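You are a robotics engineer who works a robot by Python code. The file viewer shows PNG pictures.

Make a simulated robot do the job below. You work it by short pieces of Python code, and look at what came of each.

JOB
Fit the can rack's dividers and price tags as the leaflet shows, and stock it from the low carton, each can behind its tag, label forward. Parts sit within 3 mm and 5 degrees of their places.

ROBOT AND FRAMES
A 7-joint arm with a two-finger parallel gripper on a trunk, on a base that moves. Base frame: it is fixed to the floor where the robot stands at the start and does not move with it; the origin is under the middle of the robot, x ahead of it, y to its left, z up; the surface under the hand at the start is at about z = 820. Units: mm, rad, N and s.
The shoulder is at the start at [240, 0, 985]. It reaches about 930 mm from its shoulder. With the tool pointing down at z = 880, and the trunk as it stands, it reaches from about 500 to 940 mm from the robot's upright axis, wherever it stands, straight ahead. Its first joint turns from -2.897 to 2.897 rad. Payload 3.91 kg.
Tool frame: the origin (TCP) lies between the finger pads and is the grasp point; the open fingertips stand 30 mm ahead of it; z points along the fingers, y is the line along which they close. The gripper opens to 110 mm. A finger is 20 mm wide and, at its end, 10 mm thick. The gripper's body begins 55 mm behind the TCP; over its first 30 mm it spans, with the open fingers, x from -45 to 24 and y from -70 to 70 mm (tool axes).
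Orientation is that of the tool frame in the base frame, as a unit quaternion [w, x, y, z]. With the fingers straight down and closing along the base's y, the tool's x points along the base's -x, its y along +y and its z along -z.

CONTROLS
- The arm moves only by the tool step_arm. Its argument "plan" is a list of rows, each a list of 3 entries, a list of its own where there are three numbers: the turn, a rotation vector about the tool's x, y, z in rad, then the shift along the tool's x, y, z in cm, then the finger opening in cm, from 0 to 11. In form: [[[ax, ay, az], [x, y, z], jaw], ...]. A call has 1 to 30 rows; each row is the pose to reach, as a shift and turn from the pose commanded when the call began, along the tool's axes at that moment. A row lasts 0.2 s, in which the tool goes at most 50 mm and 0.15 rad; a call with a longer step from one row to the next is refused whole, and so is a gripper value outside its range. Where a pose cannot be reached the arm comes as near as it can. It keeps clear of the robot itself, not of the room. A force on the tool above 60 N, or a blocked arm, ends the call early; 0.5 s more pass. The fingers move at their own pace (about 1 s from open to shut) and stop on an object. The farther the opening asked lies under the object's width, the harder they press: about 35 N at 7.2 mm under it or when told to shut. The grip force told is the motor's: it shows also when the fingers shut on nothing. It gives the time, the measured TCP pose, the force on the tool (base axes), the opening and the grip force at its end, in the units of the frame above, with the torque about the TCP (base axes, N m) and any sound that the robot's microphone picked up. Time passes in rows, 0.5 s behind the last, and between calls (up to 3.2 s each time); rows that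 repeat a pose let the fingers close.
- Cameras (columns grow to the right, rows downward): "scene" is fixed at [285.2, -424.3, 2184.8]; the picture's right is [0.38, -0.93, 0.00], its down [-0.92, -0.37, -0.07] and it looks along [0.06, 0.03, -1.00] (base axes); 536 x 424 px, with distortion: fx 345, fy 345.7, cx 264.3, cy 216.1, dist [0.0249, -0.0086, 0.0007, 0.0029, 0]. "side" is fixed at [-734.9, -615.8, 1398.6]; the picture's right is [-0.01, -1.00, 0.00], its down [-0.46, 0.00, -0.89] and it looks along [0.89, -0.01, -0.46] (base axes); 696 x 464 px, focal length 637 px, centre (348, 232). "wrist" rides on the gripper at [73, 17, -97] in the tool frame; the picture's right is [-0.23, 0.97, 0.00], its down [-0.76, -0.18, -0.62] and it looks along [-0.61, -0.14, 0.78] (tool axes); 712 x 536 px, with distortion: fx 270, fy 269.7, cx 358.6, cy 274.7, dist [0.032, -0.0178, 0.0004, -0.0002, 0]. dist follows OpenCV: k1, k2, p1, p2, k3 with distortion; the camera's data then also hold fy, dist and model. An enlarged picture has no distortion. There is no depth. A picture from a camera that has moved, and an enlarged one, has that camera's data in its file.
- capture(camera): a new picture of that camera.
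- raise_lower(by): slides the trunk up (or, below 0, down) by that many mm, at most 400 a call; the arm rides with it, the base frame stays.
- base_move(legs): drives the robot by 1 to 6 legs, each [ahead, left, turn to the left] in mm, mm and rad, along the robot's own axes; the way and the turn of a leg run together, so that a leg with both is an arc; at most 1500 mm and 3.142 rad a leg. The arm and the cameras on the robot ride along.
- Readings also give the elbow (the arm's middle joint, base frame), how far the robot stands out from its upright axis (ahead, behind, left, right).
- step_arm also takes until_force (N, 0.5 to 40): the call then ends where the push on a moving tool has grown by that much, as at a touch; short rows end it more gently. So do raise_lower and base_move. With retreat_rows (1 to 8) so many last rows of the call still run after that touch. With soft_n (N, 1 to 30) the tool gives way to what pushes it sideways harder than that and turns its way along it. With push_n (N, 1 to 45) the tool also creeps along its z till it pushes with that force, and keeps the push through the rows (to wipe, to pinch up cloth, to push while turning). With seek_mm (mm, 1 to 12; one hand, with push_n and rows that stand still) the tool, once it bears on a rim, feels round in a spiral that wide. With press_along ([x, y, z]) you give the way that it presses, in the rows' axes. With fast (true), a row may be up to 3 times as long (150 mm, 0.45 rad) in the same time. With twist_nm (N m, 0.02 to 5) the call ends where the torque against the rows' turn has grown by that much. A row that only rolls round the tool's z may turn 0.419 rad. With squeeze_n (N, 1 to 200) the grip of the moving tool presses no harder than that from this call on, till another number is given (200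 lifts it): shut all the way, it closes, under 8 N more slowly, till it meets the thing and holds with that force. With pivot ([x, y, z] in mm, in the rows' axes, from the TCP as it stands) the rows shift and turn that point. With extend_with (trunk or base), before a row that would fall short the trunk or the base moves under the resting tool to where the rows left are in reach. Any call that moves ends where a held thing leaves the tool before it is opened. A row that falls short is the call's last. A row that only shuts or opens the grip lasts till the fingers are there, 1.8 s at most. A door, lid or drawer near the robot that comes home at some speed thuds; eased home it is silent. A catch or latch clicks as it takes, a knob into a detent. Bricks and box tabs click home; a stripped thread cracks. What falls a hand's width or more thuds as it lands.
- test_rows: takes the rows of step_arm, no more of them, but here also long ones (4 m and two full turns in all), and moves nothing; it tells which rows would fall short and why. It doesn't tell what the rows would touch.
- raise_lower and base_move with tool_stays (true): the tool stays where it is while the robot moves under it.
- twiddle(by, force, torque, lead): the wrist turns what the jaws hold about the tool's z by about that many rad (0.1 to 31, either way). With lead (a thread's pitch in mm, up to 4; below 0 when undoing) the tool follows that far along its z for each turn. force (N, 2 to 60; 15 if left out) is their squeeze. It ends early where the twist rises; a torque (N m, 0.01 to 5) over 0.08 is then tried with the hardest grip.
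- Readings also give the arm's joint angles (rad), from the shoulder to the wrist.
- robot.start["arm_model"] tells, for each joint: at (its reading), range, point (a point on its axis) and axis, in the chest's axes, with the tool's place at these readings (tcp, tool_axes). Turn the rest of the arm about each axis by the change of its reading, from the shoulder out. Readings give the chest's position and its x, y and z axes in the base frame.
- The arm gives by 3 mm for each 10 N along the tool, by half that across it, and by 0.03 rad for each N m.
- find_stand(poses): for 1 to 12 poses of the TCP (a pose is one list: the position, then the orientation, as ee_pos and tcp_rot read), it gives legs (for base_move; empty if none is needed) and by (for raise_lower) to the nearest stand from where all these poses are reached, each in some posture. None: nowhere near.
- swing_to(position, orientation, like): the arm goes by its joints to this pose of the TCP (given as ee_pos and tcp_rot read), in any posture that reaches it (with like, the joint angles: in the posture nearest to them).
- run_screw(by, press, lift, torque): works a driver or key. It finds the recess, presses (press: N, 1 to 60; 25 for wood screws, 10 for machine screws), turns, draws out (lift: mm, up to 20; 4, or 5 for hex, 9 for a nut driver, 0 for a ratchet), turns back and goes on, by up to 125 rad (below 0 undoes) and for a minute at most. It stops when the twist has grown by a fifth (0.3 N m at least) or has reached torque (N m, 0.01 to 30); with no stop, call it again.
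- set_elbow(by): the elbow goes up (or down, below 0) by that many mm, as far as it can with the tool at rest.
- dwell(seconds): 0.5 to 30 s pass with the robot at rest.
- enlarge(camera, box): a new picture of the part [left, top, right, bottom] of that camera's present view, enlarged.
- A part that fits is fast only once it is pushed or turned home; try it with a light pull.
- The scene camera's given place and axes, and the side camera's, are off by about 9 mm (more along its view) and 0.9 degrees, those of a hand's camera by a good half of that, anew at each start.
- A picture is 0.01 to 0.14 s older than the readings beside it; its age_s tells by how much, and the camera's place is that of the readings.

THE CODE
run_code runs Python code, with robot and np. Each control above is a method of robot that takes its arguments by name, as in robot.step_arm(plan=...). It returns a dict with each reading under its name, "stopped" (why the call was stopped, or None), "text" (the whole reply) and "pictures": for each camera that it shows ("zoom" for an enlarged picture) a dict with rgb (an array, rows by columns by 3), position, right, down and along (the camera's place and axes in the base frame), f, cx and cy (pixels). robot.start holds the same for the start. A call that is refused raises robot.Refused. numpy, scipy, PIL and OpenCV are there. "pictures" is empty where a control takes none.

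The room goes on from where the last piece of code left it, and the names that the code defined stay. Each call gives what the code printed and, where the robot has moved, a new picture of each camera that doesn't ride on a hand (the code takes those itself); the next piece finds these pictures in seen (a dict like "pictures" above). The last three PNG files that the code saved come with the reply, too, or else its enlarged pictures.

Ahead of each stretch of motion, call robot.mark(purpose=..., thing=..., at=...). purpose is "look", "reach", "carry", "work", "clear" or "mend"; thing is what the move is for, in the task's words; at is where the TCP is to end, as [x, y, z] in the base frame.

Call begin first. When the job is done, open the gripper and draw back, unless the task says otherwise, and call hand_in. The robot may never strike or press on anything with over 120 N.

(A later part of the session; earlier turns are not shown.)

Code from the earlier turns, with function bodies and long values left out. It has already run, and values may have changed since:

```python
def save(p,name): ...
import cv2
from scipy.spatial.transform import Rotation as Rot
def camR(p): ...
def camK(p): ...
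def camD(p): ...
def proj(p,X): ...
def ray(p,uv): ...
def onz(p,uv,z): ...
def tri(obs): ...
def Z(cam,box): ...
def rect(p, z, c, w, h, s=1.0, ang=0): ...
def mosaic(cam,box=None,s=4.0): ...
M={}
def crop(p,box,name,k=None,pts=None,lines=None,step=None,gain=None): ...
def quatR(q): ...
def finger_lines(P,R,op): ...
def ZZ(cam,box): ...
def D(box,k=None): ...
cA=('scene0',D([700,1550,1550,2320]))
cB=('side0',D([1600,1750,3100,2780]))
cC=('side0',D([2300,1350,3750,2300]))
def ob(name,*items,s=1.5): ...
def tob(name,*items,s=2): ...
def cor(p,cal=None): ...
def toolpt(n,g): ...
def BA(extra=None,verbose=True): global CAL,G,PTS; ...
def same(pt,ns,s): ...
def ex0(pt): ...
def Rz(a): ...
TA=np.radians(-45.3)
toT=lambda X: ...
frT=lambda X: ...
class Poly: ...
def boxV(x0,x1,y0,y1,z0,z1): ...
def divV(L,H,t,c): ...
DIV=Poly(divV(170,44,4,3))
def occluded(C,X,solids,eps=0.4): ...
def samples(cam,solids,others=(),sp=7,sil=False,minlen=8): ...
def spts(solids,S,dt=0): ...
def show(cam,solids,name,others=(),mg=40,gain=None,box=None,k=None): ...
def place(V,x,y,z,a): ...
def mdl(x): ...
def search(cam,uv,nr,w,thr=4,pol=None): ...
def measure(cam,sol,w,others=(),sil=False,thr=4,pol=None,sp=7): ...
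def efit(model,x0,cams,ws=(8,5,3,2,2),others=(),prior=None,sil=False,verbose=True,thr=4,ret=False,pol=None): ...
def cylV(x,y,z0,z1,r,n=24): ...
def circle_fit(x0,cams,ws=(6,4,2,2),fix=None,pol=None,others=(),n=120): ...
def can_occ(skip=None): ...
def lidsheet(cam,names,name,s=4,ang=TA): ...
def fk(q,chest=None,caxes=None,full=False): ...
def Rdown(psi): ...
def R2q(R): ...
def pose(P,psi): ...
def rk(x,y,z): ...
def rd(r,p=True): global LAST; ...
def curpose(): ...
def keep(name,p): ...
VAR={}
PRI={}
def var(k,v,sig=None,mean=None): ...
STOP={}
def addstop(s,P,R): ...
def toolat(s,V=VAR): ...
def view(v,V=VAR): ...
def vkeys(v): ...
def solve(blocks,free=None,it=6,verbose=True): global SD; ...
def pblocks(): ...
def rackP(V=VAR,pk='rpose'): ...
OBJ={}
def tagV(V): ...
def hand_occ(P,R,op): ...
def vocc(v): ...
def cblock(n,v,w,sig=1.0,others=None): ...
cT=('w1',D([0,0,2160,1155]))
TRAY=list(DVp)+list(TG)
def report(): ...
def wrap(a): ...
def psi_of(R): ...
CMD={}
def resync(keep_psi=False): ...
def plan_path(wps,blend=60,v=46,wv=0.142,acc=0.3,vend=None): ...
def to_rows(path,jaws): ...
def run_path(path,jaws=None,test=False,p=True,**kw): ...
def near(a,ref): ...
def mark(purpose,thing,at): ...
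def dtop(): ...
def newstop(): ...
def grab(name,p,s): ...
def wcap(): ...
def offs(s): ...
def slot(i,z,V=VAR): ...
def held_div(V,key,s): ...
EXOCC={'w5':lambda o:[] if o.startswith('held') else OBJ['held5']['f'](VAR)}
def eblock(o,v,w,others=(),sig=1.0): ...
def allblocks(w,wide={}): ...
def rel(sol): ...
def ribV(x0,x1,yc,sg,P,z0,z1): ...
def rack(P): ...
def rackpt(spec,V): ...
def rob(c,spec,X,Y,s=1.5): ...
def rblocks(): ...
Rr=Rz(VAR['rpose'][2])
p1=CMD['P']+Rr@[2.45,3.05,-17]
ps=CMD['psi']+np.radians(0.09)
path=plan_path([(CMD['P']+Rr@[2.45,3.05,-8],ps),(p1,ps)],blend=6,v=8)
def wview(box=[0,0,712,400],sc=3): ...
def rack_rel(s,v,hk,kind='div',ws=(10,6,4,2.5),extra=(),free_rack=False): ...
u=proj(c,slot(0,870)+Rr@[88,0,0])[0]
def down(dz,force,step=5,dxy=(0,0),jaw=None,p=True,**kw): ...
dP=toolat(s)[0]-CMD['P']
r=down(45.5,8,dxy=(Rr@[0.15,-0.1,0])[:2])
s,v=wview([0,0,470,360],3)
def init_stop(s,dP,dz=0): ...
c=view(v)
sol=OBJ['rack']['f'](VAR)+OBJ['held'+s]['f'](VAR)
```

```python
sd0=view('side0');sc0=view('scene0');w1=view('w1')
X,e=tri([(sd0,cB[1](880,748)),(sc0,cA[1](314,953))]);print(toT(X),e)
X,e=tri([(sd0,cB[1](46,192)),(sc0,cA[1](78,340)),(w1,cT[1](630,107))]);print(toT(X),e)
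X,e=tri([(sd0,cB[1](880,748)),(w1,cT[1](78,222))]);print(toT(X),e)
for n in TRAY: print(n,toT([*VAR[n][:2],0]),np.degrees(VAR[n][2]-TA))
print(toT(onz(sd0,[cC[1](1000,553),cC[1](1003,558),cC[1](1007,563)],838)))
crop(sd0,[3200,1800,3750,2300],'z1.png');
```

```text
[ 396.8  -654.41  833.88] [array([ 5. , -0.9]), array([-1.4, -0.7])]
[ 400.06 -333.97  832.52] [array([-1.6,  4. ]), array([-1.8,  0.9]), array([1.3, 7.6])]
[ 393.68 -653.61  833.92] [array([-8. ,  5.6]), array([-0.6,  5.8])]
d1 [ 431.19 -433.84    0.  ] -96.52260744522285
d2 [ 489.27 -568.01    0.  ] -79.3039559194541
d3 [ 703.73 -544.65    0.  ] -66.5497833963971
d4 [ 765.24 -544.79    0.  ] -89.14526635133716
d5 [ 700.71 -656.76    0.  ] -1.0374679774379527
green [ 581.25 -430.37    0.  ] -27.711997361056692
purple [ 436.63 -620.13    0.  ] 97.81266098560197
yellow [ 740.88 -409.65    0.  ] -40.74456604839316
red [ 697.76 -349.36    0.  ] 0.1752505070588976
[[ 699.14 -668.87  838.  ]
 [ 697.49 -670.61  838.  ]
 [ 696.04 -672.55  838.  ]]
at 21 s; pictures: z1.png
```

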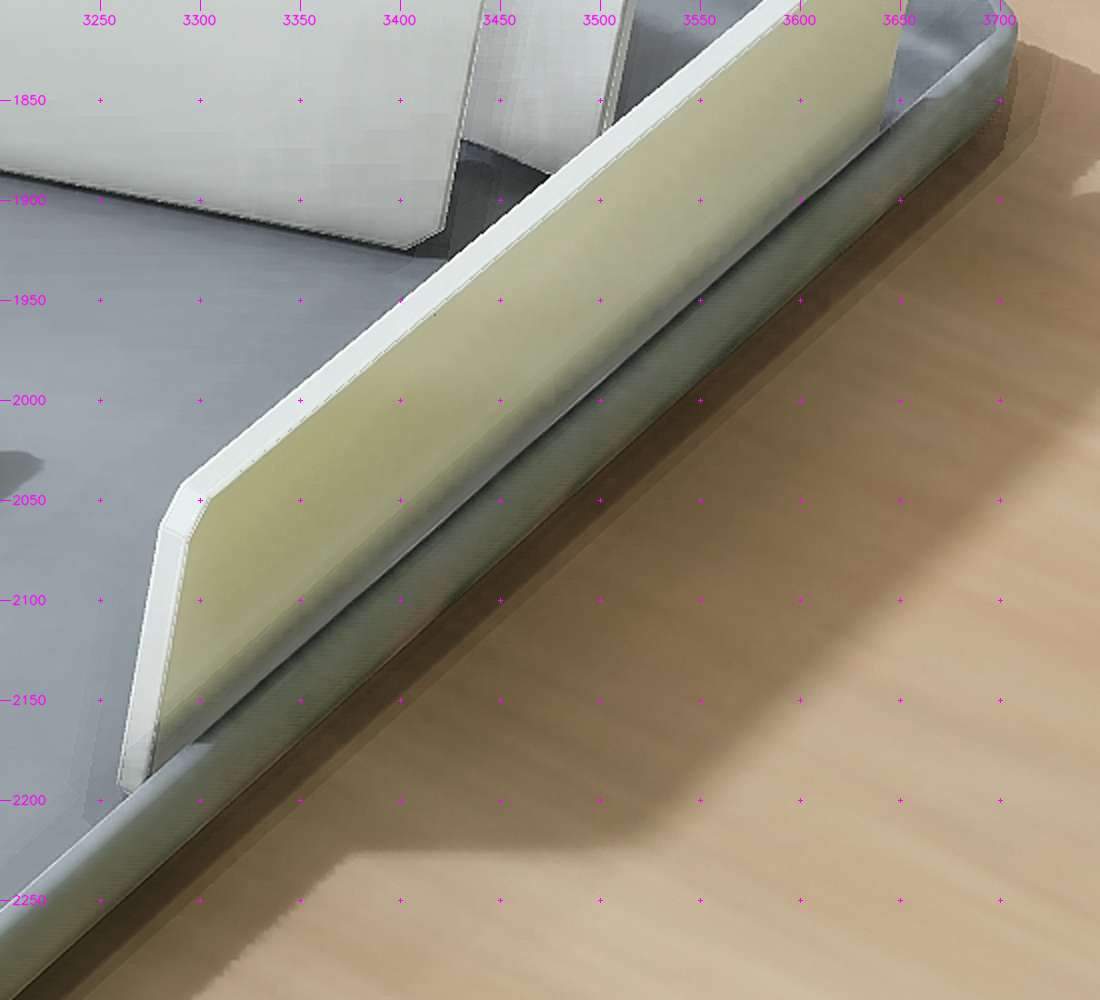

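```python
def plan_path(wps,blend=60,v=48,wv=0.145,v0=10,k0=0.75,v1=5,k1=0.55):
    W=[np.r_[CMD['P'],CMD['psi']]]+[np.r_[p,a] for p,a in wps];pts=[W[0]]
    bl=np.broadcast_to(blend,len(W)) if np.ndim(blend)==0 else list(blend)+[0,0]
    for i in range(1,len(W)-1):
        a,b,c=W[i-1],W[i],W[i+1];la=np.linalg.norm((b-a)[:3])+1e-9;lc=np.linalg.norm((c-b)[:3])+1e-9
        bi,bo=(bl[i-1],bl[i-1]) if np.ndim(bl[i-1])==0 else bl[i-1]
        A=b+(a-b)*min(bi/la,1 if i==1 else .5);C=b+(c-b)*min(bo/lc,1 if i==len(W)-2 else .5)
        for t in np.linspace(0,1,30): pts.append((1-t)**2*A+2*t*(1-t)*b+t*t*C)
    pts.append(W[-1]);pts=np.array(pts);d=np.diff(pts,axis=0)
    s=np.r_[0,np.cumsum(np.maximum(np.linalg.norm(d[:,:3],axis=1),np.abs(d[:,3])/wv*v))];L=s[-1]
    g=np.linspace(0,L,2000);sp=np.minimum(v,np.minimum(v0+k0*g,v1+k1*(L-g)));T=np.r_[0,np.cumsum(np.diff(g)/((sp[1:]+sp[:-1])/2))]
    n=int(np.ceil(T[-1]));ss=np.interp(np.arange(1,n+1)/n*T[-1],T,g)
    return np.stack([np.interp(ss,s,pts[:,j]) for j in range(4)],1)
def here(n=1): return np.array([np.r_[CMD['P'],CMD['psi']]]*n)
def travel(tg,ps,zc,mid=None,zend=None,up=35,dn=40,**kw):
    p0=CMD['P'];ps0=CMD['psi'];a=np.r_[p0[:2],zc];b=np.r_[tg[:2],zend or zc]
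    wps=[(a,ps0)];bl=[(up,60)]
    if mid is not None:
        m=np.r_[frT([*mid,0])[:2],zc+8];f=np.linalg.norm(m-a)/(np.linalg.norm(m-a)+np.linalg.norm(b-m));wps.append((m,ps0+f*(ps-ps0)));bl.append(260)
    wps+=[(b,ps),(np.array(tg),ps)];bl.append((70,dn))
    return plan_path(wps,blend=bl,**kw)
DTRAY=np.array(frT([-0.2,0.3,2.7]))   # true minus commanded, over the tray
DRACK=np.array(frT([-0.8,-0.9,1.6]))
def div_target(n):
    ps=near(VAR[n][2],TA-0.8);return np.r_[VAR[n][:2],dtop()+3.4]+Rdown(ps)@[3,0,0],ps
tg,ps=div_target('d5')
path=travel(tg-DTRAY,ps+np.radians(.1),968,mid=(600,-140));print(len(path))
run_path(path,22,test=True);print(np.c_[toT(path[:,:3]),np.degrees(path[:,3]-TA)])
```

```text
Traceback (most recent call last):
  File "code41", line 28, in <module>
    path=travel(tg-DTRAY,ps+np.radians(.1),968,mid=(600,-140));print(len(path))
  File "code41", line 22, in travel
    return plan_path(wps,blend=bl,**kw)
  File "code41", line 4, in plan_path
    bl=np.broadcast_to(blend,len(W)) if np.ndim(blend)==0 else list(blend)+[0,0]
                                        ~~~~~~~^^^^^^^
ValueError: setting an array element with a sequence. The requested array has an inhomogeneous shape after 1 dimensions. The detected shape was (3,) + inhomogeneous part.
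at 21 s; pictures: none, as the robot has not moved
```

```python
def plan_path(wps,blend=60,v=48,wv=0.145,v0=10,k0=0.75,v1=5,k1=0.55):
    W=[np.r_[CMD['P'],CMD['psi']]]+[np.r_[p,a] for p,a in wps];pts=[W[0]]
    bl=list(blend)+[0,0] if isinstance(blend,list) else [blend]*len(W)
    for i in range(1,len(W)-1):
        a,b,c=W[i-1],W[i],W[i+1];la=np.linalg.norm((b-a)[:3])+1e-9;lc=np.linalg.norm((c-b)[:3])+1e-9
        bi,bo=bl[i-1] if isinstance(bl[i-1],tuple) else (bl[i-1],bl[i-1])
        A=b+(a-b)*min(bi/la,1 if i==1 else .5);C=b+(c-b)*min(bo/lc,1 if i==len(W)-2 else .5)
        for t in np.linspace(0,1,30): pts.append((1-t)**2*A+2*t*(1-t)*b+t*t*C)
    pts.append(W[-1]);pts=np.array(pts);d=np.diff(pts,axis=0)
    s=np.r_[0,np.cumsum(np.maximum(np.linalg.norm(d[:,:3],axis=1),np.abs(d[:,3])/wv*v))];L=s[-1]
    g=np.linspace(0,L,2000);sp=np.minimum(v,np.minimum(v0+k0*g,v1+k1*(L-g)));T=np.r_[0,np.cumsum(np.diff(g)/((sp[1:]+sp[:-1])/2))]
    n=int(np.ceil(T[-1]));ss=np.interp(np.arange(1,n+1)/n*T[-1],T,g)
    return np.stack([np.interp(ss,s,pts[:,j]) for j in range(4)],1)
path=travel(tg-DTRAY,ps+np.radians(.1),968,mid=(600,-140));print(len(path))
run_path(path[:30],22,test=True);print(np.c_[toT(path[:,:3]),np.degrees(path[:,3]-TA)])
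```

```text
29
29 rows: every row is in reach
[[ 490.41  347.77  886.52    0.24]
 [ 490.41  347.77  916.28    0.24]
 [ 493.26  335.06  958.21    0.23]
 [ 503.1   291.28  968.91    0.18]
 [ 513.34  245.7   969.67    0.12]
 [ 523.58  200.12  970.42    0.07]
 [ 533.82  154.53  971.17    0.02]
 [ 544.07  108.95  971.92   -0.04]
 [ 554.27   63.36  972.61   -0.09]
 [ 564.37   17.74  973.16   -0.15]
 [ 574.38  -27.9   973.57   -0.2 ]
 [ 584.28  -73.56  973.85   -0.25]
 [ 594.09 -119.25  973.99   -0.31]
 [ 603.81 -164.95  974.     -0.36]
 [ 613.43 -210.67  973.87   -0.41]
 [ 622.96 -256.42  973.62   -0.47]
 [ 632.39 -302.18  973.23   -0.52]
 [ 641.73 -347.96  972.71   -0.58]
 [ 650.99 -393.75  972.07   -0.63]
 [ 660.19 -439.56  971.37   -0.68]
 [ 669.39 -485.36  970.66   -0.74]
 [ 678.6  -531.17  969.95   -0.79]
 [ 687.8  -576.97  969.24   -0.84]
 [ 696.95 -622.49  965.16   -0.9 ]
 [ 703.67 -655.94  937.73   -0.94]
 [ 703.9  -657.12  905.74   -0.94]
 [ 703.9  -657.12  886.95   -0.94]
 [ 703.9  -657.12  875.96   -0.94]
 [ 703.9  -657.12  869.52   -0.94]]
at 21 s; pictures: scene, side
```

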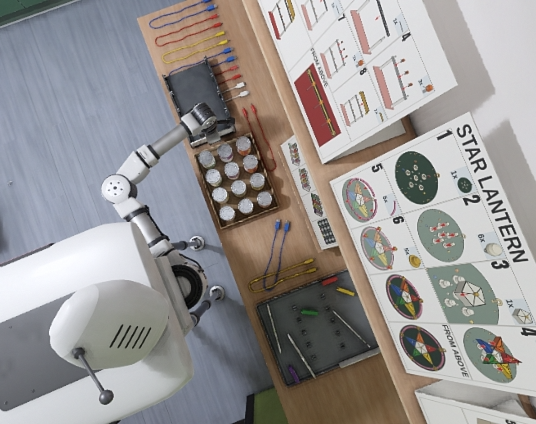

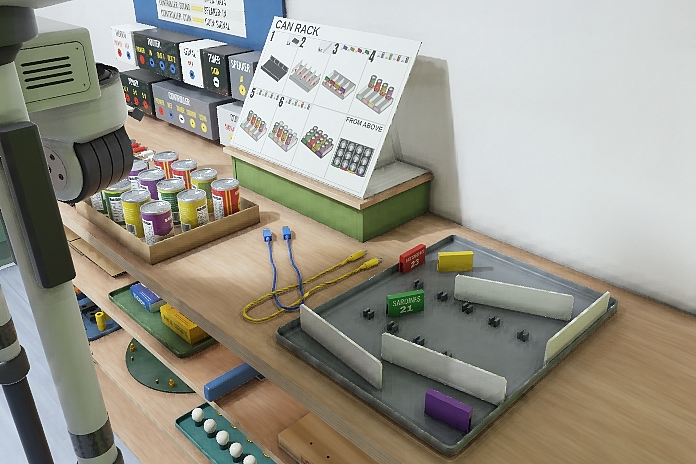

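```python
mark('clear','divider',CMD['P']+DRACK)
run_path(here(),20)
mark('reach','divider',tg)
run_path(path,np.interp(np.arange(len(path)),[2,6],[20,26]))
def loc_div(n,s,v,dP,others=(),ws=(20,12,6,3,2.5)):
    # fit the divider relative to the tool; the hand's height and tilt are held
    init_stop(s,dP);c=view(v);c['occ']=vocc(v)
    m=lambda x:[(DIV,place(divV(*VAR['ddim']),x[0],x[1],x[3],x[2]))]
    x=efit(m,np.r_[VAR[n],VAR['trayz'][0]],[c],ws=ws,sil=True,pol=[1,1,1],prior=[3,3,.02,1],others=others)
    P,R=toolat(s);d=R.T@(np.r_[x[:2],x[3]+VAR['ddim'][1]]-P);a=wrap(2*(x[2]-psi_of(R)))/2
    print('divider top centre in tool',d,'yaw',np.degrees(a));show(c,m(x),'z1.png',box=[0,0,3000,3000]);return d,a
s,v=wview([230,0,467,330],3)
d,a=loc_div('d5',s,v,DTRAY)
```

```text
t 22.0 stop None T [487.22 347.91 876.3 ] psiT 0.12 tilt [-0.11  0.04] F_T [0.14 0.   0.4 ] tq_T [-0.01  0.01  0.01] open 20.2 grip 0.1 
   q [-1.91  1.6   1.66  1.63  1.54  1.49  0.29] elbowT [ 158.71  209.85 1113.2 ] chestT [ 146.13 -141.79 1104.2 ] {'mean force': [-0.22, -0.07, 0.25]}
   err_T [-3.19  0.13  4.11] dpsi -0.12
    ['mean force: [-0.22, -0.07, 0.25]', "joints allow a turn about the tool's z of: [2.618, -3.316]"]
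t 28.2 stop None T [ 703.77 -657.33  870.8 ] psiT -0.71 tilt [-0.02  0.26] F_T [ 0.28 -0.14  0.  ] tq_T [ 0.03 -0.01 -0.03] open 26.4 grip 0.0 
   q [ 0.47  1.62  1.8   0.8   1.38  1.44 -1.23] elbowT [ 552.92 -329.66 1114.8 ] chestT [ 146.76 -142.   1104.2 ] {}
   err_T [-0.13 -0.21  1.28] dpsi 0.23
    ["joints allow a turn about the tool's z of: [4.189, -1.745]"]
   cam-ee_T [ 0.46 -0.02  2.41] drot [-0.08  0.04  0.06] fk-ee_T [ 1.75 -0.22 -0.21]
n [119] med 0.07 divider top centre in tool [-3.26  1.13  2.62] yaw -0.41155583869491996
at 28 s; pictures: scene, side, z1.png
```

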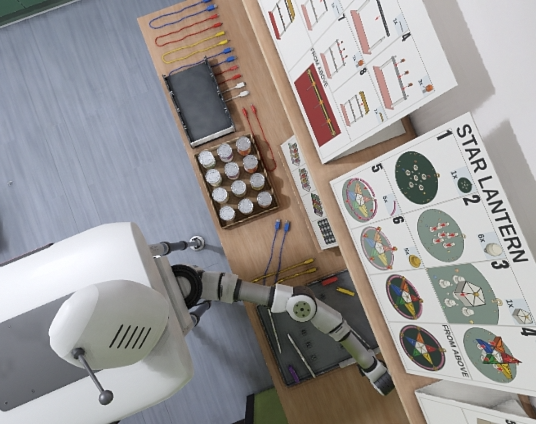

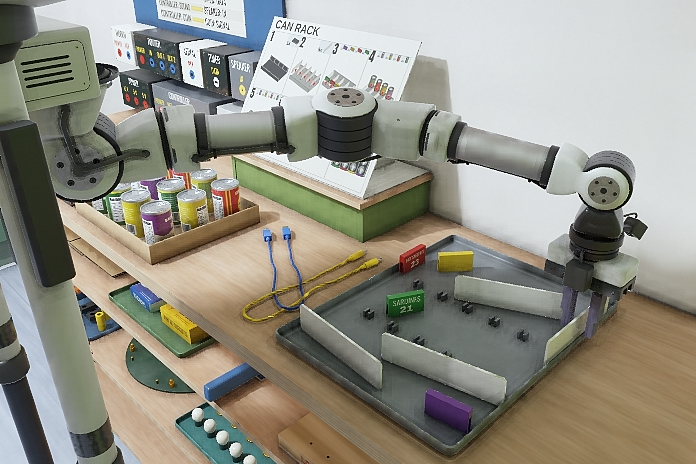

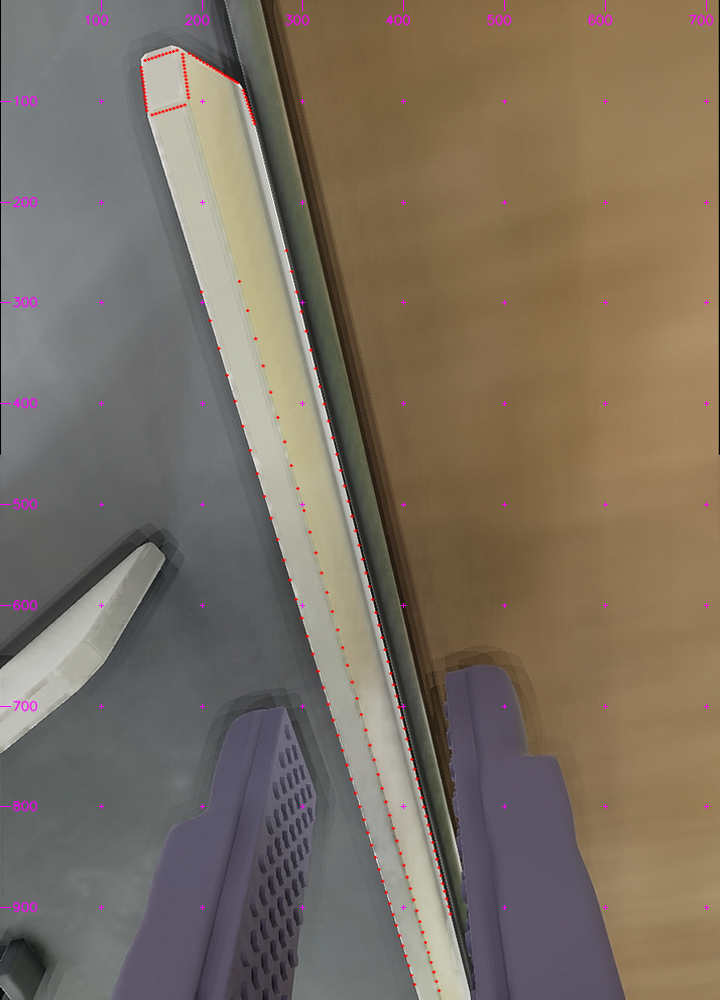

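```python
def pinch(d,a,want_x=-3,squeeze=None,thing='divider',mid=None):
    p1=CMD['P']+Rdown(CMD['psi'])@[d[0]-want_x,d[1],0];ps=CMD['psi']+a
    mark('reach',thing,p1+DTRAY)
    kw={} if squeeze is None else dict(squeeze_n=squeeze)
    return run_path(np.array([np.r_[p1,ps]]*2),[mid or max(CMD['jaw']-8,0),0],**kw)
r=pinch(d,a*0.6)
def carry_div(i,mid=(600,-140),test=True):
    psr=near(VAR['rpose'][2],TA)+np.radians(.08)
    hov=slot(i,877+47.4)+Rdown(psr)@[2.7,0,0]-DRACK
    path=travel(hov,psr,978,mid=mid,up=45,dn=30,v1=8,k1=.7,v=49);print(len(path))
    if len(path)>30: return path
    if test:
        t=robot.test_rows(plan=to_rows(path,[0]*len(path)));print(t['text'])
        if 'every row' not in t['text']: return path
    mark('carry','divider',slot(i,876));run_path(path,0);return None
if 2.3<r['opening']<4.5:
    p_=carry_div(1)
    if p_ is None:
        s,v=wview([0,0,712,360],3);init_stop(s,DRACK)
        var('h2',[-3,0.07,3.0,0,0,0],[1.5,.2,.7,.004,.004,.004])
        def inrack(i,V=VAR): 
            P=rackP(V);return (DIV,place(divV(*V['ddim']),*slot(i,0,V)[:2],P['zf'],P['a']))
        m=rack_rel(s,v,'h2',ws=(14,10,6,4,2.5),extra=[inrack(0)]);print('true-cmd',toT(toolat(s)[0]-CMD['P']),-VAR['rdim'][0])
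        c=view(v);sol=OBJ['rack']['f'](VAR)+OBJ['held'+s]['f'](VAR)+[inrack(0)]
        show(c,sol,'z1.png',box=[0,0,3000,3000]);u=proj(c,slot(1,870)+Rr@[88,0,0])[0];show(c,sol,'z2.png',box=[u[0]-150,u[1]-90,u[0]+150,u[1]+130])
```

```text
t 29.1 stop None T [ 703.63 -657.61  871.7 ] psiT -1.22 tilt [-0.17  0.2 ] F_T [-0.42  0.14 -0.5 ] tq_T [0.03 0.03 0.  ] open 3.1 grip 34.4 
   q [ 0.47  1.62  1.8   0.8   1.38  1.44 -1.22] elbowT [ 549.39 -329.4  1113.7 ] chestT [ 146.76 -142.   1104.2 ] {}
   err_T [0.   0.63 2.18] dpsi -0.03
    ["joints allow a turn about the tool's z of: [4.189, -1.745]"]
28
every row is in reach
t 35.2 stop None T [489.45 422.38 926.7 ] psiT 0.12 tilt [0.09 0.21] F_T [ 0.42  0.57 -0.8 ] tq_T [-0.01 -0.    0.  ] open 2.9 grip 35.2 
   q [-1.81  1.61  1.55  1.31  1.54  1.59  0.5 ] elbowT [ 190.64  215.68 1119.6 ] chestT [ 143.93 -140.6  1103.6 ] {}
   err_T [-1.57  0.48  3.9 ] dpsi -0.06
    ["joints allow a turn about the tool's z of: [2.443, -3.491]"]
   cam-ee_T [ 0.58 -0.17  0.11] drot [-0.02 -0.04  0.07] fk-ee_T [-2.65  1.98 -0.8 ]
stop [ 0.11 -0.89 -1.92] [ 0.06 -0.   -0.08] held [-3.69  0.53  4.31] [ 0.12 -0.16  0.53]
front [-87.69 -73.58 876.44] back [ 84.42 -75.39 876.44] centre x -1.634063499790983
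true-cmd [-1.46 -0.4   1.98] -74.67491094438338
at 35 s; pictures: scene, side, z1.png, z2.png
```

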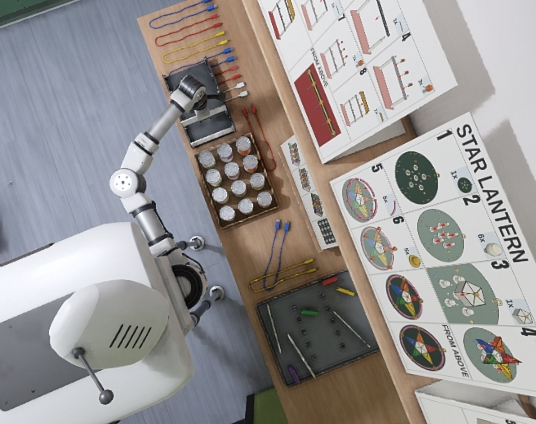

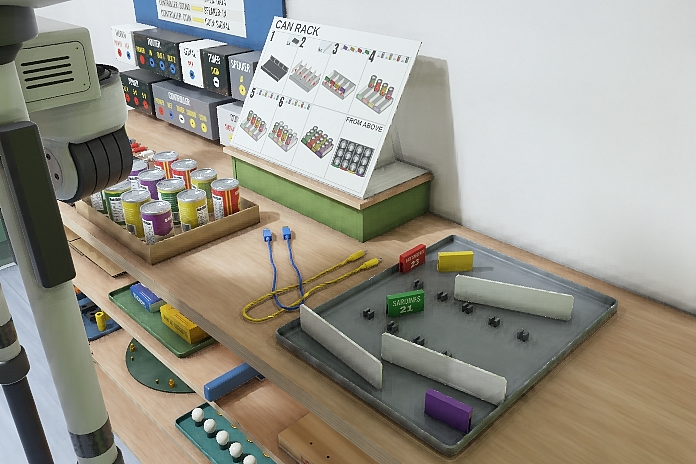

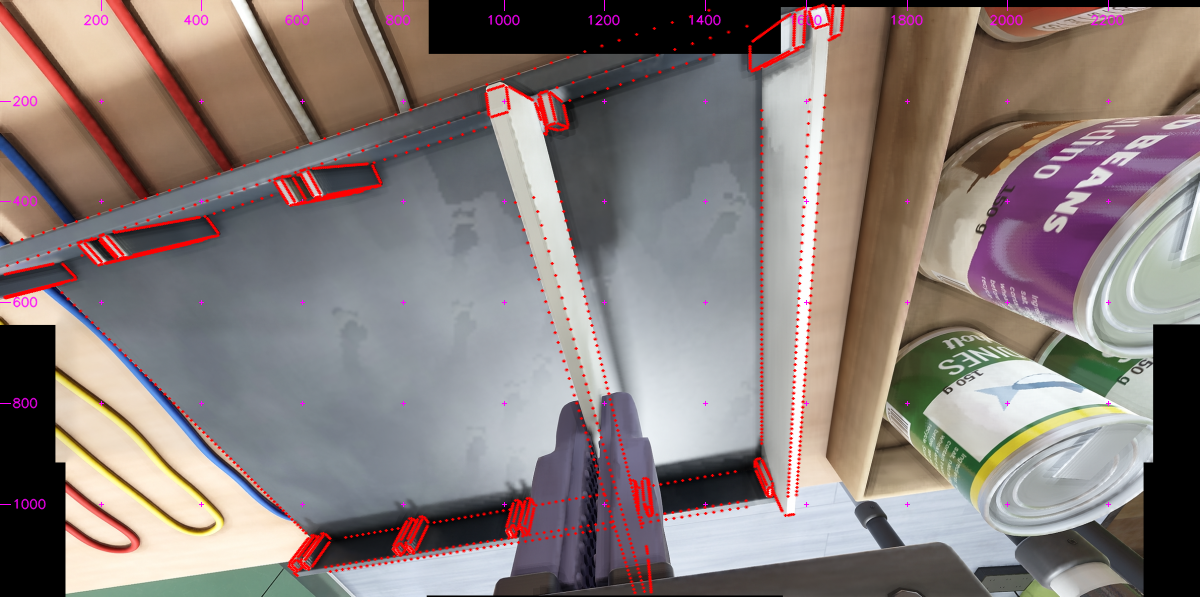

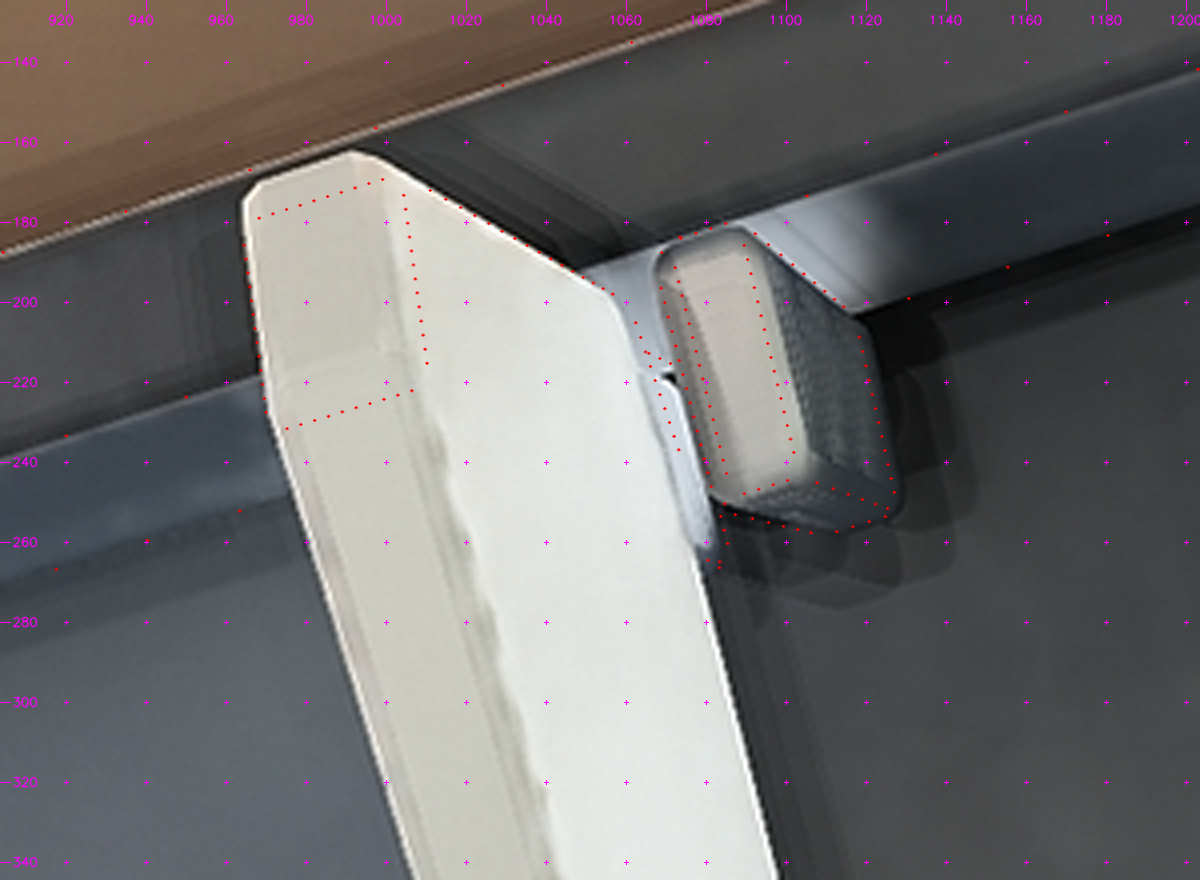

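```python
a_=M['w6'];b_=M[v];print(a_['cx'],a_['cy'],a_['f'],b_['cx'],b_['cy'],b_['f'])
def blendv(a,b,box,name):
    x0,y0,x1,y1=box;dx=int(round(b['cx']-a['cx']));dy=int(round(b['cy']-a['cy']))
    A=cv2.cvtColor(a['rgb'][y0:y1,x0:x1],cv2.COLOR_RGB2GRAY);B=cv2.cvtColor(b['rgb'][y0+dy:y1+dy,x0+dx:x1+dx],cv2.COLOR_RGB2GRAY)
    im=np.zeros(a['rgb'].shape,np.uint8);im[y0:y1,x0:x1]=np.dstack([A,B,B]);crop({'rgb':im},box,name)
blendv(a_,b_,[900,120,1350,560],'z1.png');blendv(a_,b_,[1000,600,1400,1100],'z2.png')
show(c,OBJ['held'+s]['f'](VAR),'z3.png',vocc(v),box=[900,120,1350,950]);
```

```text
1216.5 933.5 814.7 1207.5 926.5 808.95
at 35 s; pictures: z1.png, z2.png, z3.png
```

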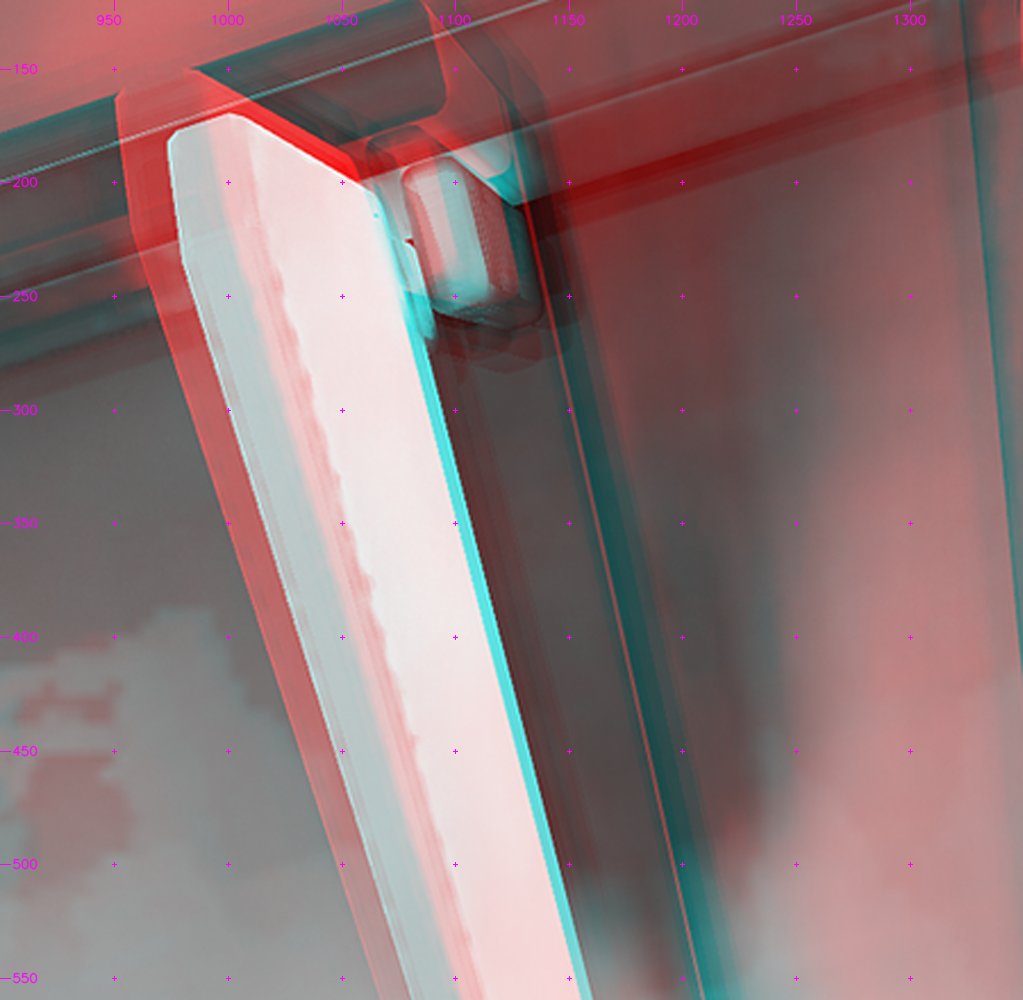

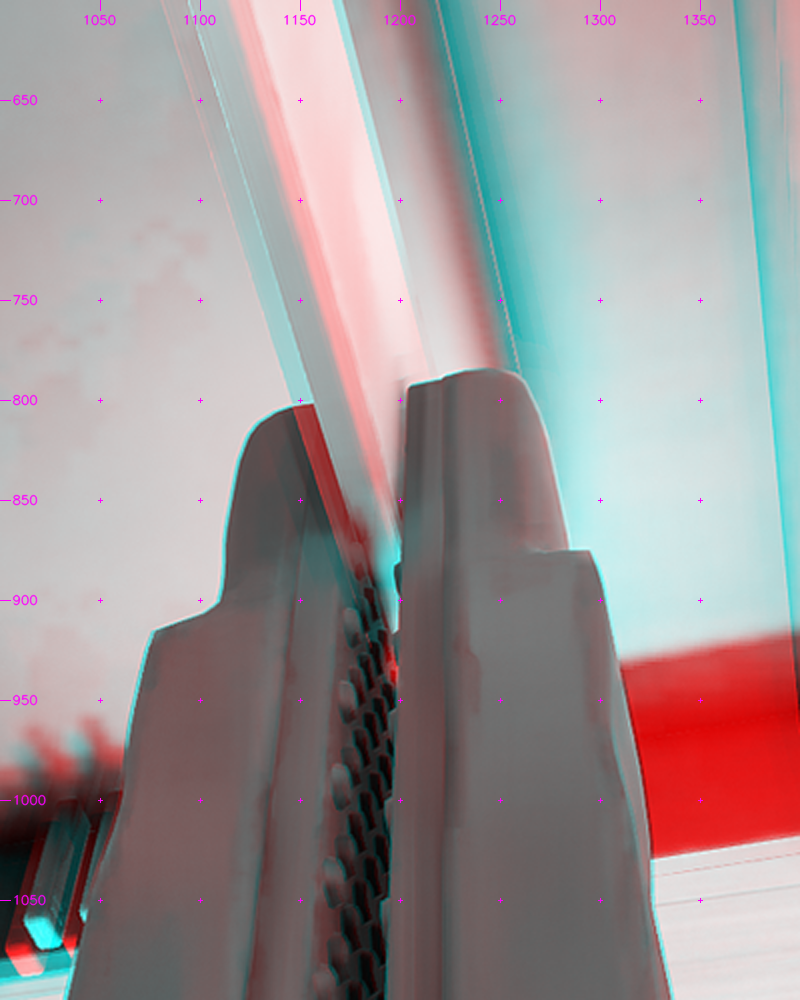

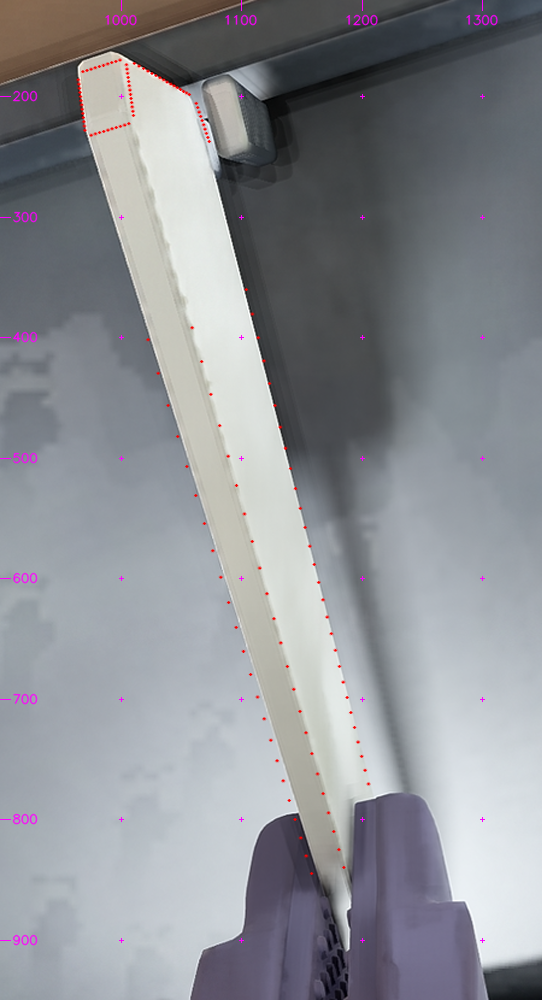

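```python
def fit_held(s,v,hk,pol=[1,1,1],ws=(14,8,5,3,2.5)):
    OBJ['held'+s]=dict(keys=[hk,'ddim','s_'+s],f=lambda V:held_div(V,hk,s),sil=True,pol=pol,nmax=200)
    def pad(V):
        h=V[hk];n=Rot.from_rotvec(h[3:]).as_matrix()[:,1];return np.array([((h[:3]-[0,0,17])@n-0.07)/0.15])
    for w in ws: solve([eblock('held'+s,v,w,(),1.0),([hk],pad,3)],free=[hk],it=3,verbose=False)
    print('held',VAR[hk][:3],np.degrees(VAR[hk][3:]),'sd',SD[hk][:3],np.degrees(SD[hk][3:]),'pad',pad(VAR)*.15)
    Vv=rel(OBJ['held'+s]['f'](VAR));m=Vv[:8]/2+Vv[8:]/2;print('front bottom',m[0],'back bottom',m[1],'front top',m[5],'back top',m[4],'centre x',m[:,0].mean());return m
var('h2',[-3,0.07,3.0,0,0,0],[1.5,1.5,.7,.03,.006,.02])
m=fit_held(s,v,'h2')
show(c,OBJ['held'+s]['f'](VAR),'z1.png',vocc(v),box=[900,120,1350,950]);show(c,OBJ['held'+s]['f'](VAR),'z2.png',vocc(v),box=[930,140,1150,300]);
```

```text
held [-3.16  1.44  3.54] [ 0.79 -0.58  0.05] sd [0.12 0.16 0.67] [0.1  0.24 0.06] pad [1.18]
front bottom [-87.49 -74.73 877.84] back bottom [ 84.63 -75.05 876.58] front top [-87.17 -75.43 921.86] back top [ 84.95 -75.76 920.6 ] centre x -1.2680898931878346
at 35 s; pictures: z1.png, z2.png
```

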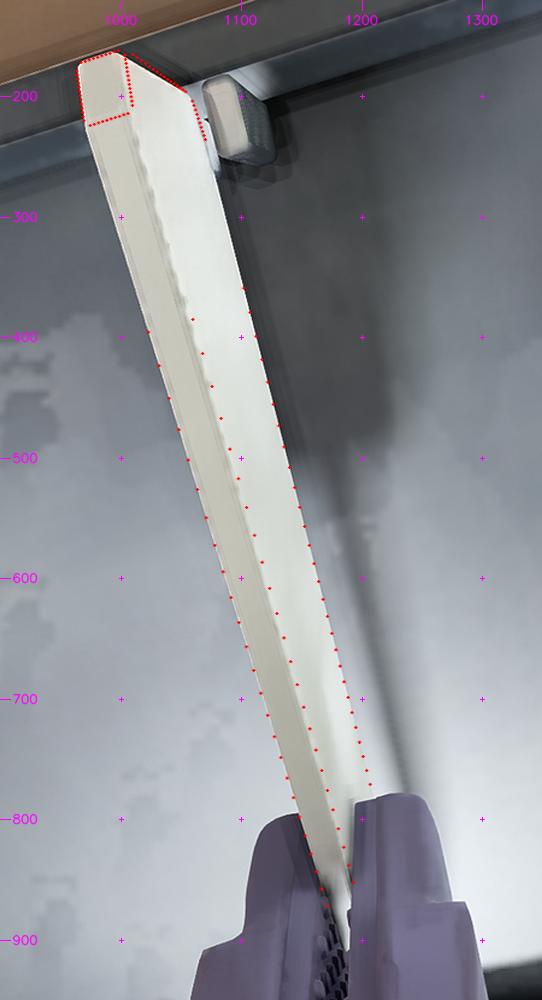

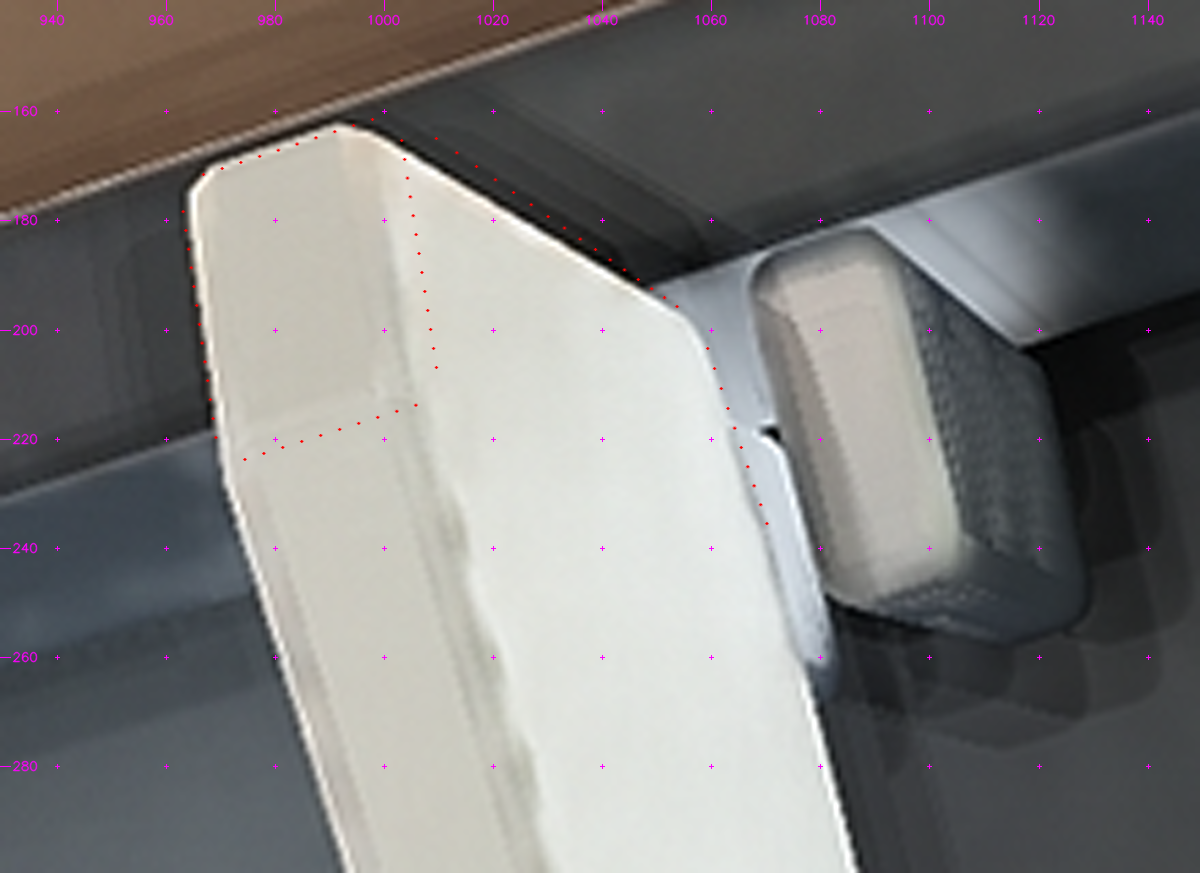

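```python
var('h2',[-3,0.07,12.0,0,0,0],[3,.15,10,.01,.05,.01])
m=fit_held(s,v,'h2')
show(c,OBJ['held'+s]['f'](VAR),'z1.png',vocc(v),box=[930,140,1150,300]);
u=proj(cor(dict(seen['scene'],cam='scene'),VAR),slot(1,880))[0];print(u)
cs=grab('scene'+s,ZZ('scene',[int(u[0]-45),int(u[1]-38),int(u[0]+45),int(u[1]+33)]),s)
show(cs,OBJ['held'+s]['f'](VAR),'z2.png',box=[0,0,900,900]);crop(cs,[0,0,900,900],'z3.png');
```

```text
held [-2.05  0.07  9.89] [-0.05 -1.47 -0.11] sd [0.11 0.11 0.61] [0.08 0.24 0.06] pad [0.]
front bottom [-87.01 -74.22 872.82] back bottom [ 85.07 -74.09 868.92] front top [-86.01 -74.28 916.83] back top [ 86.07 -74.15 912.93] centre x -0.4730642207059148
[204.52 116.64]
at 35 s; pictures: z1.png, z2.png, z3.png
```

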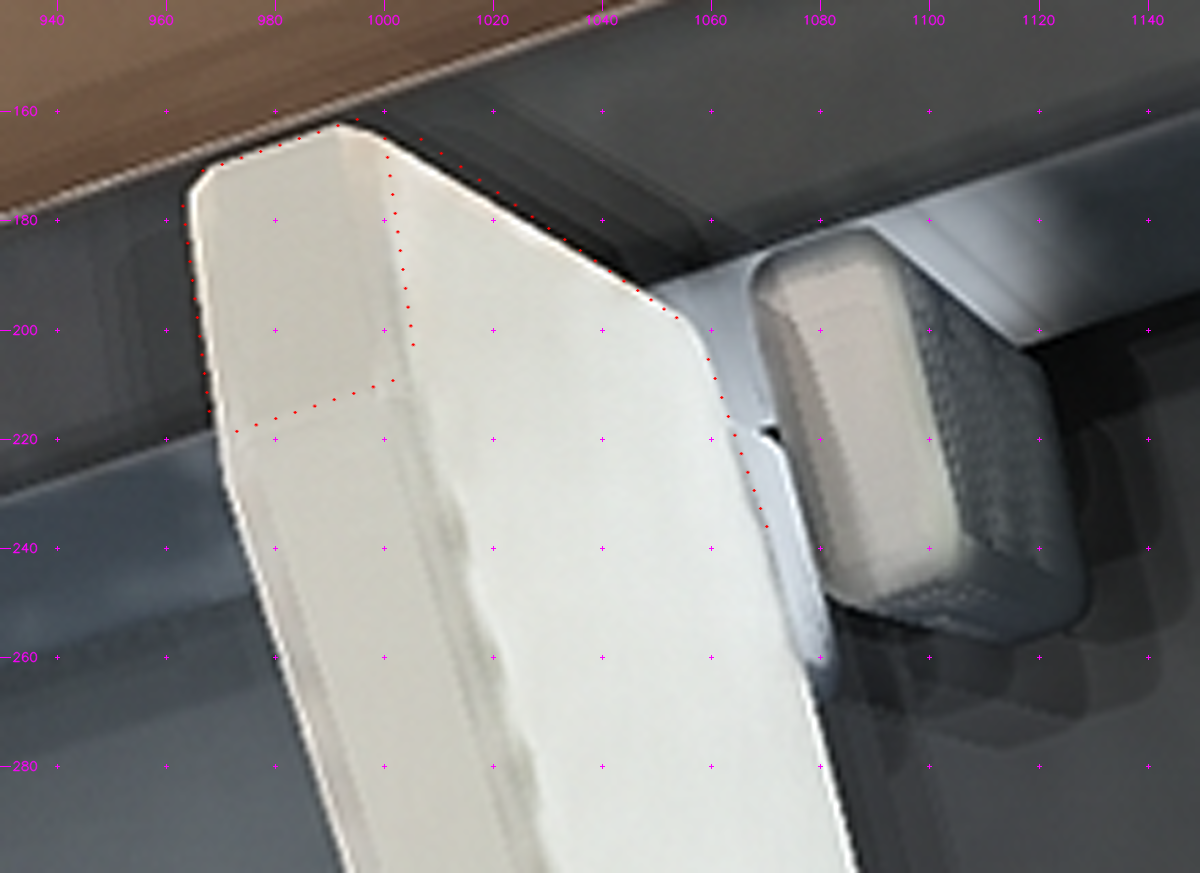

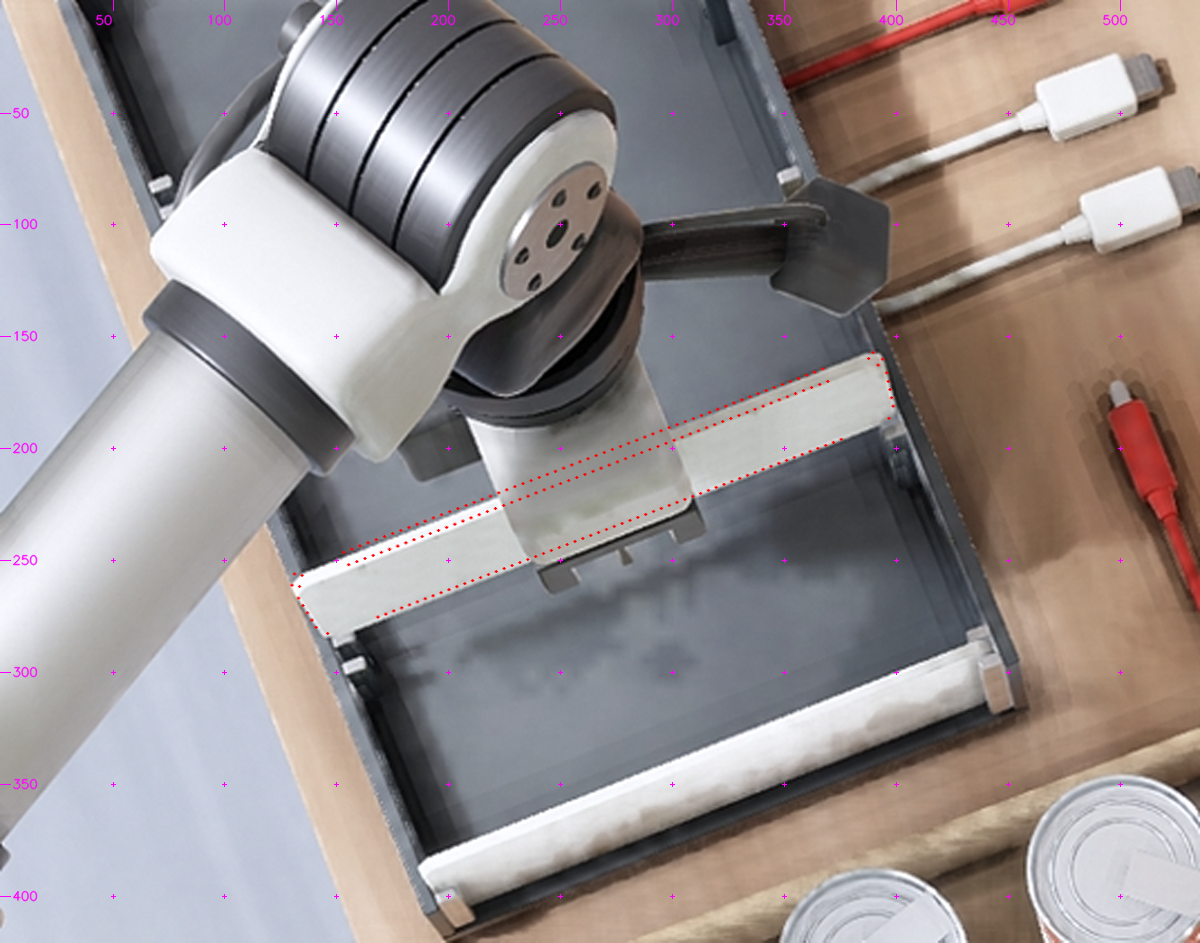

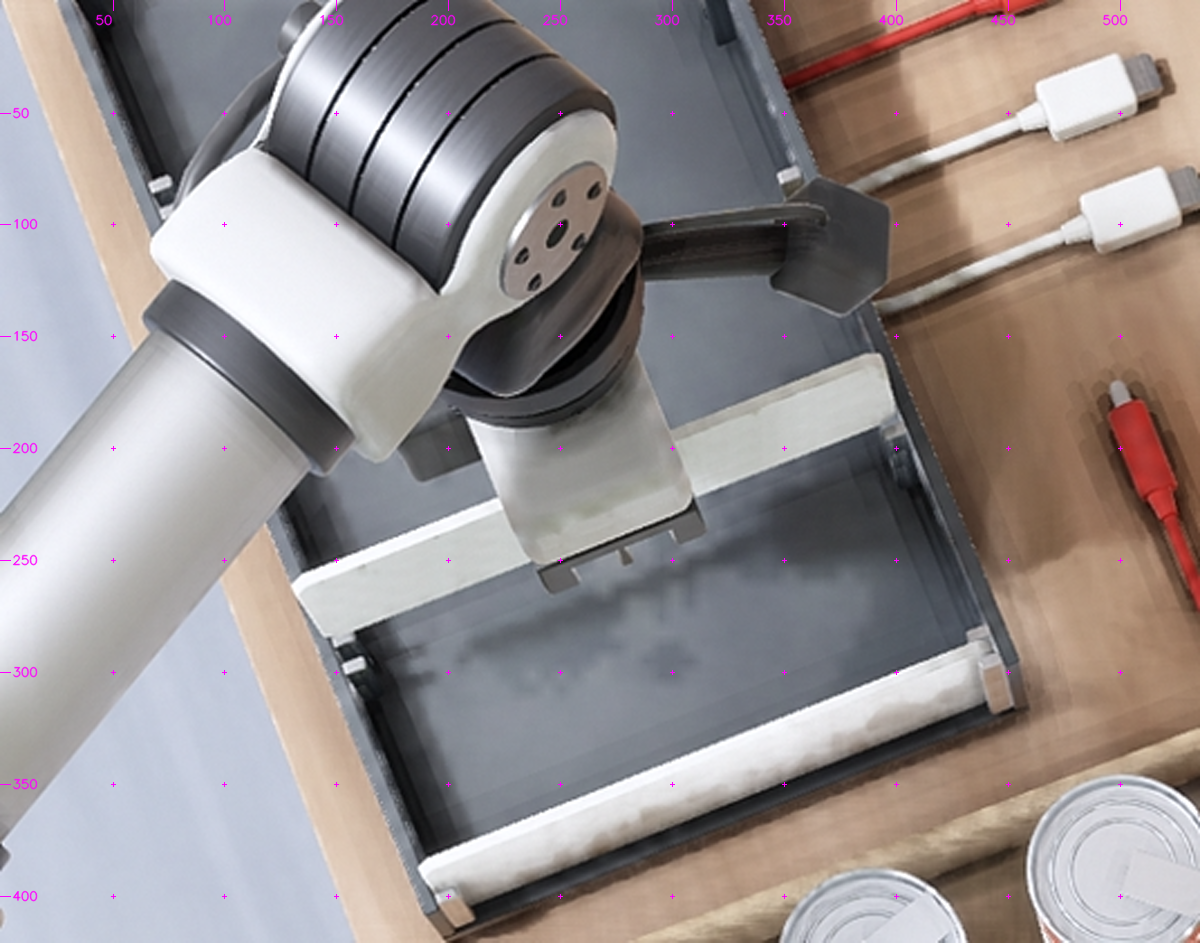

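```python
def fit_held2(s,views,hk,ws=(5,3,2.5),pol=[1,1,1]):
    OBJ['held'+s]=dict(keys=[hk,'ddim','s_'+s],f=lambda V:held_div(V,hk,s),sil=True,pol=pol,nmax=200)
    for w in ws: solve([b for b in [eblock('held'+s,v_,w,(),1.0 if v_[0]=='w' else .5) for v_ in views] if b],free=[hk],it=3,verbose=False)
    print('held',VAR[hk][:3],np.degrees(VAR[hk][3:]),'sd',SD[hk][:3],np.degrees(SD[hk][3:]))
    Vv=rel(OBJ['held'+s]['f'](VAR));m=Vv[:8]/2+Vv[8:]/2;print('front bottom',m[0],'back bottom',m[1],'front top',m[5],'back top',m[4],'centre x',m[:,0].mean());return m
m=fit_held2(s,[v,'scene'+s],'h2')
# same fit for the first divider's view, as a check on bias
var('h1b',[-2,0.07,3.5,0,0,0],[3,.15,10,.01,.05,.01]);fit_held2('6',['w6'],'h1b');fit_held2('4',['w4'],'h1b')
show(cs,OBJ['held'+s]['f'](VAR),'z2.png',vocc('scene'+s),box=[110,140,430,310]);
```

```text
held [-1.87 -0.09 12.3 ] [-0.14 -1.08 -0.35] sd [0.08 0.09 0.27] [0.07 0.16 0.05]
front bottom [-86.54 -74.49 869.84] back bottom [ 85.56 -73.63 867.08] front top [-85.84 -74.49 913.86] back top [ 86.26 -73.63 911.1 ] centre x -0.1395451064041815
held [-2.42  0.07  3.54] [0.02 0.08 0.05] sd [0.17 0.15 0.67] [0.1  0.25 0.05]
front bottom [ -86.55 -148.86  871.54] back bottom [  85.57 -148.95  871.66] front top [ -86.59 -148.83  915.56] back top [  85.54 -148.93  915.69] centre x -0.5090363571142724
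held [-2.48  0.07  3.66] [ 0.06  0.09 -0.1 ] sd [0.17 0.15 0.65] [0.1  0.25 0.05]
front bottom [ 274.83 -954.83  824.53] back bottom [  276.97 -1126.94   824.83] front top [ 274.79 -954.76  868.56] back top [  276.93 -1126.87   868.86] centre x 275.88021048838027
at 35 s; pictures: z2.png
```

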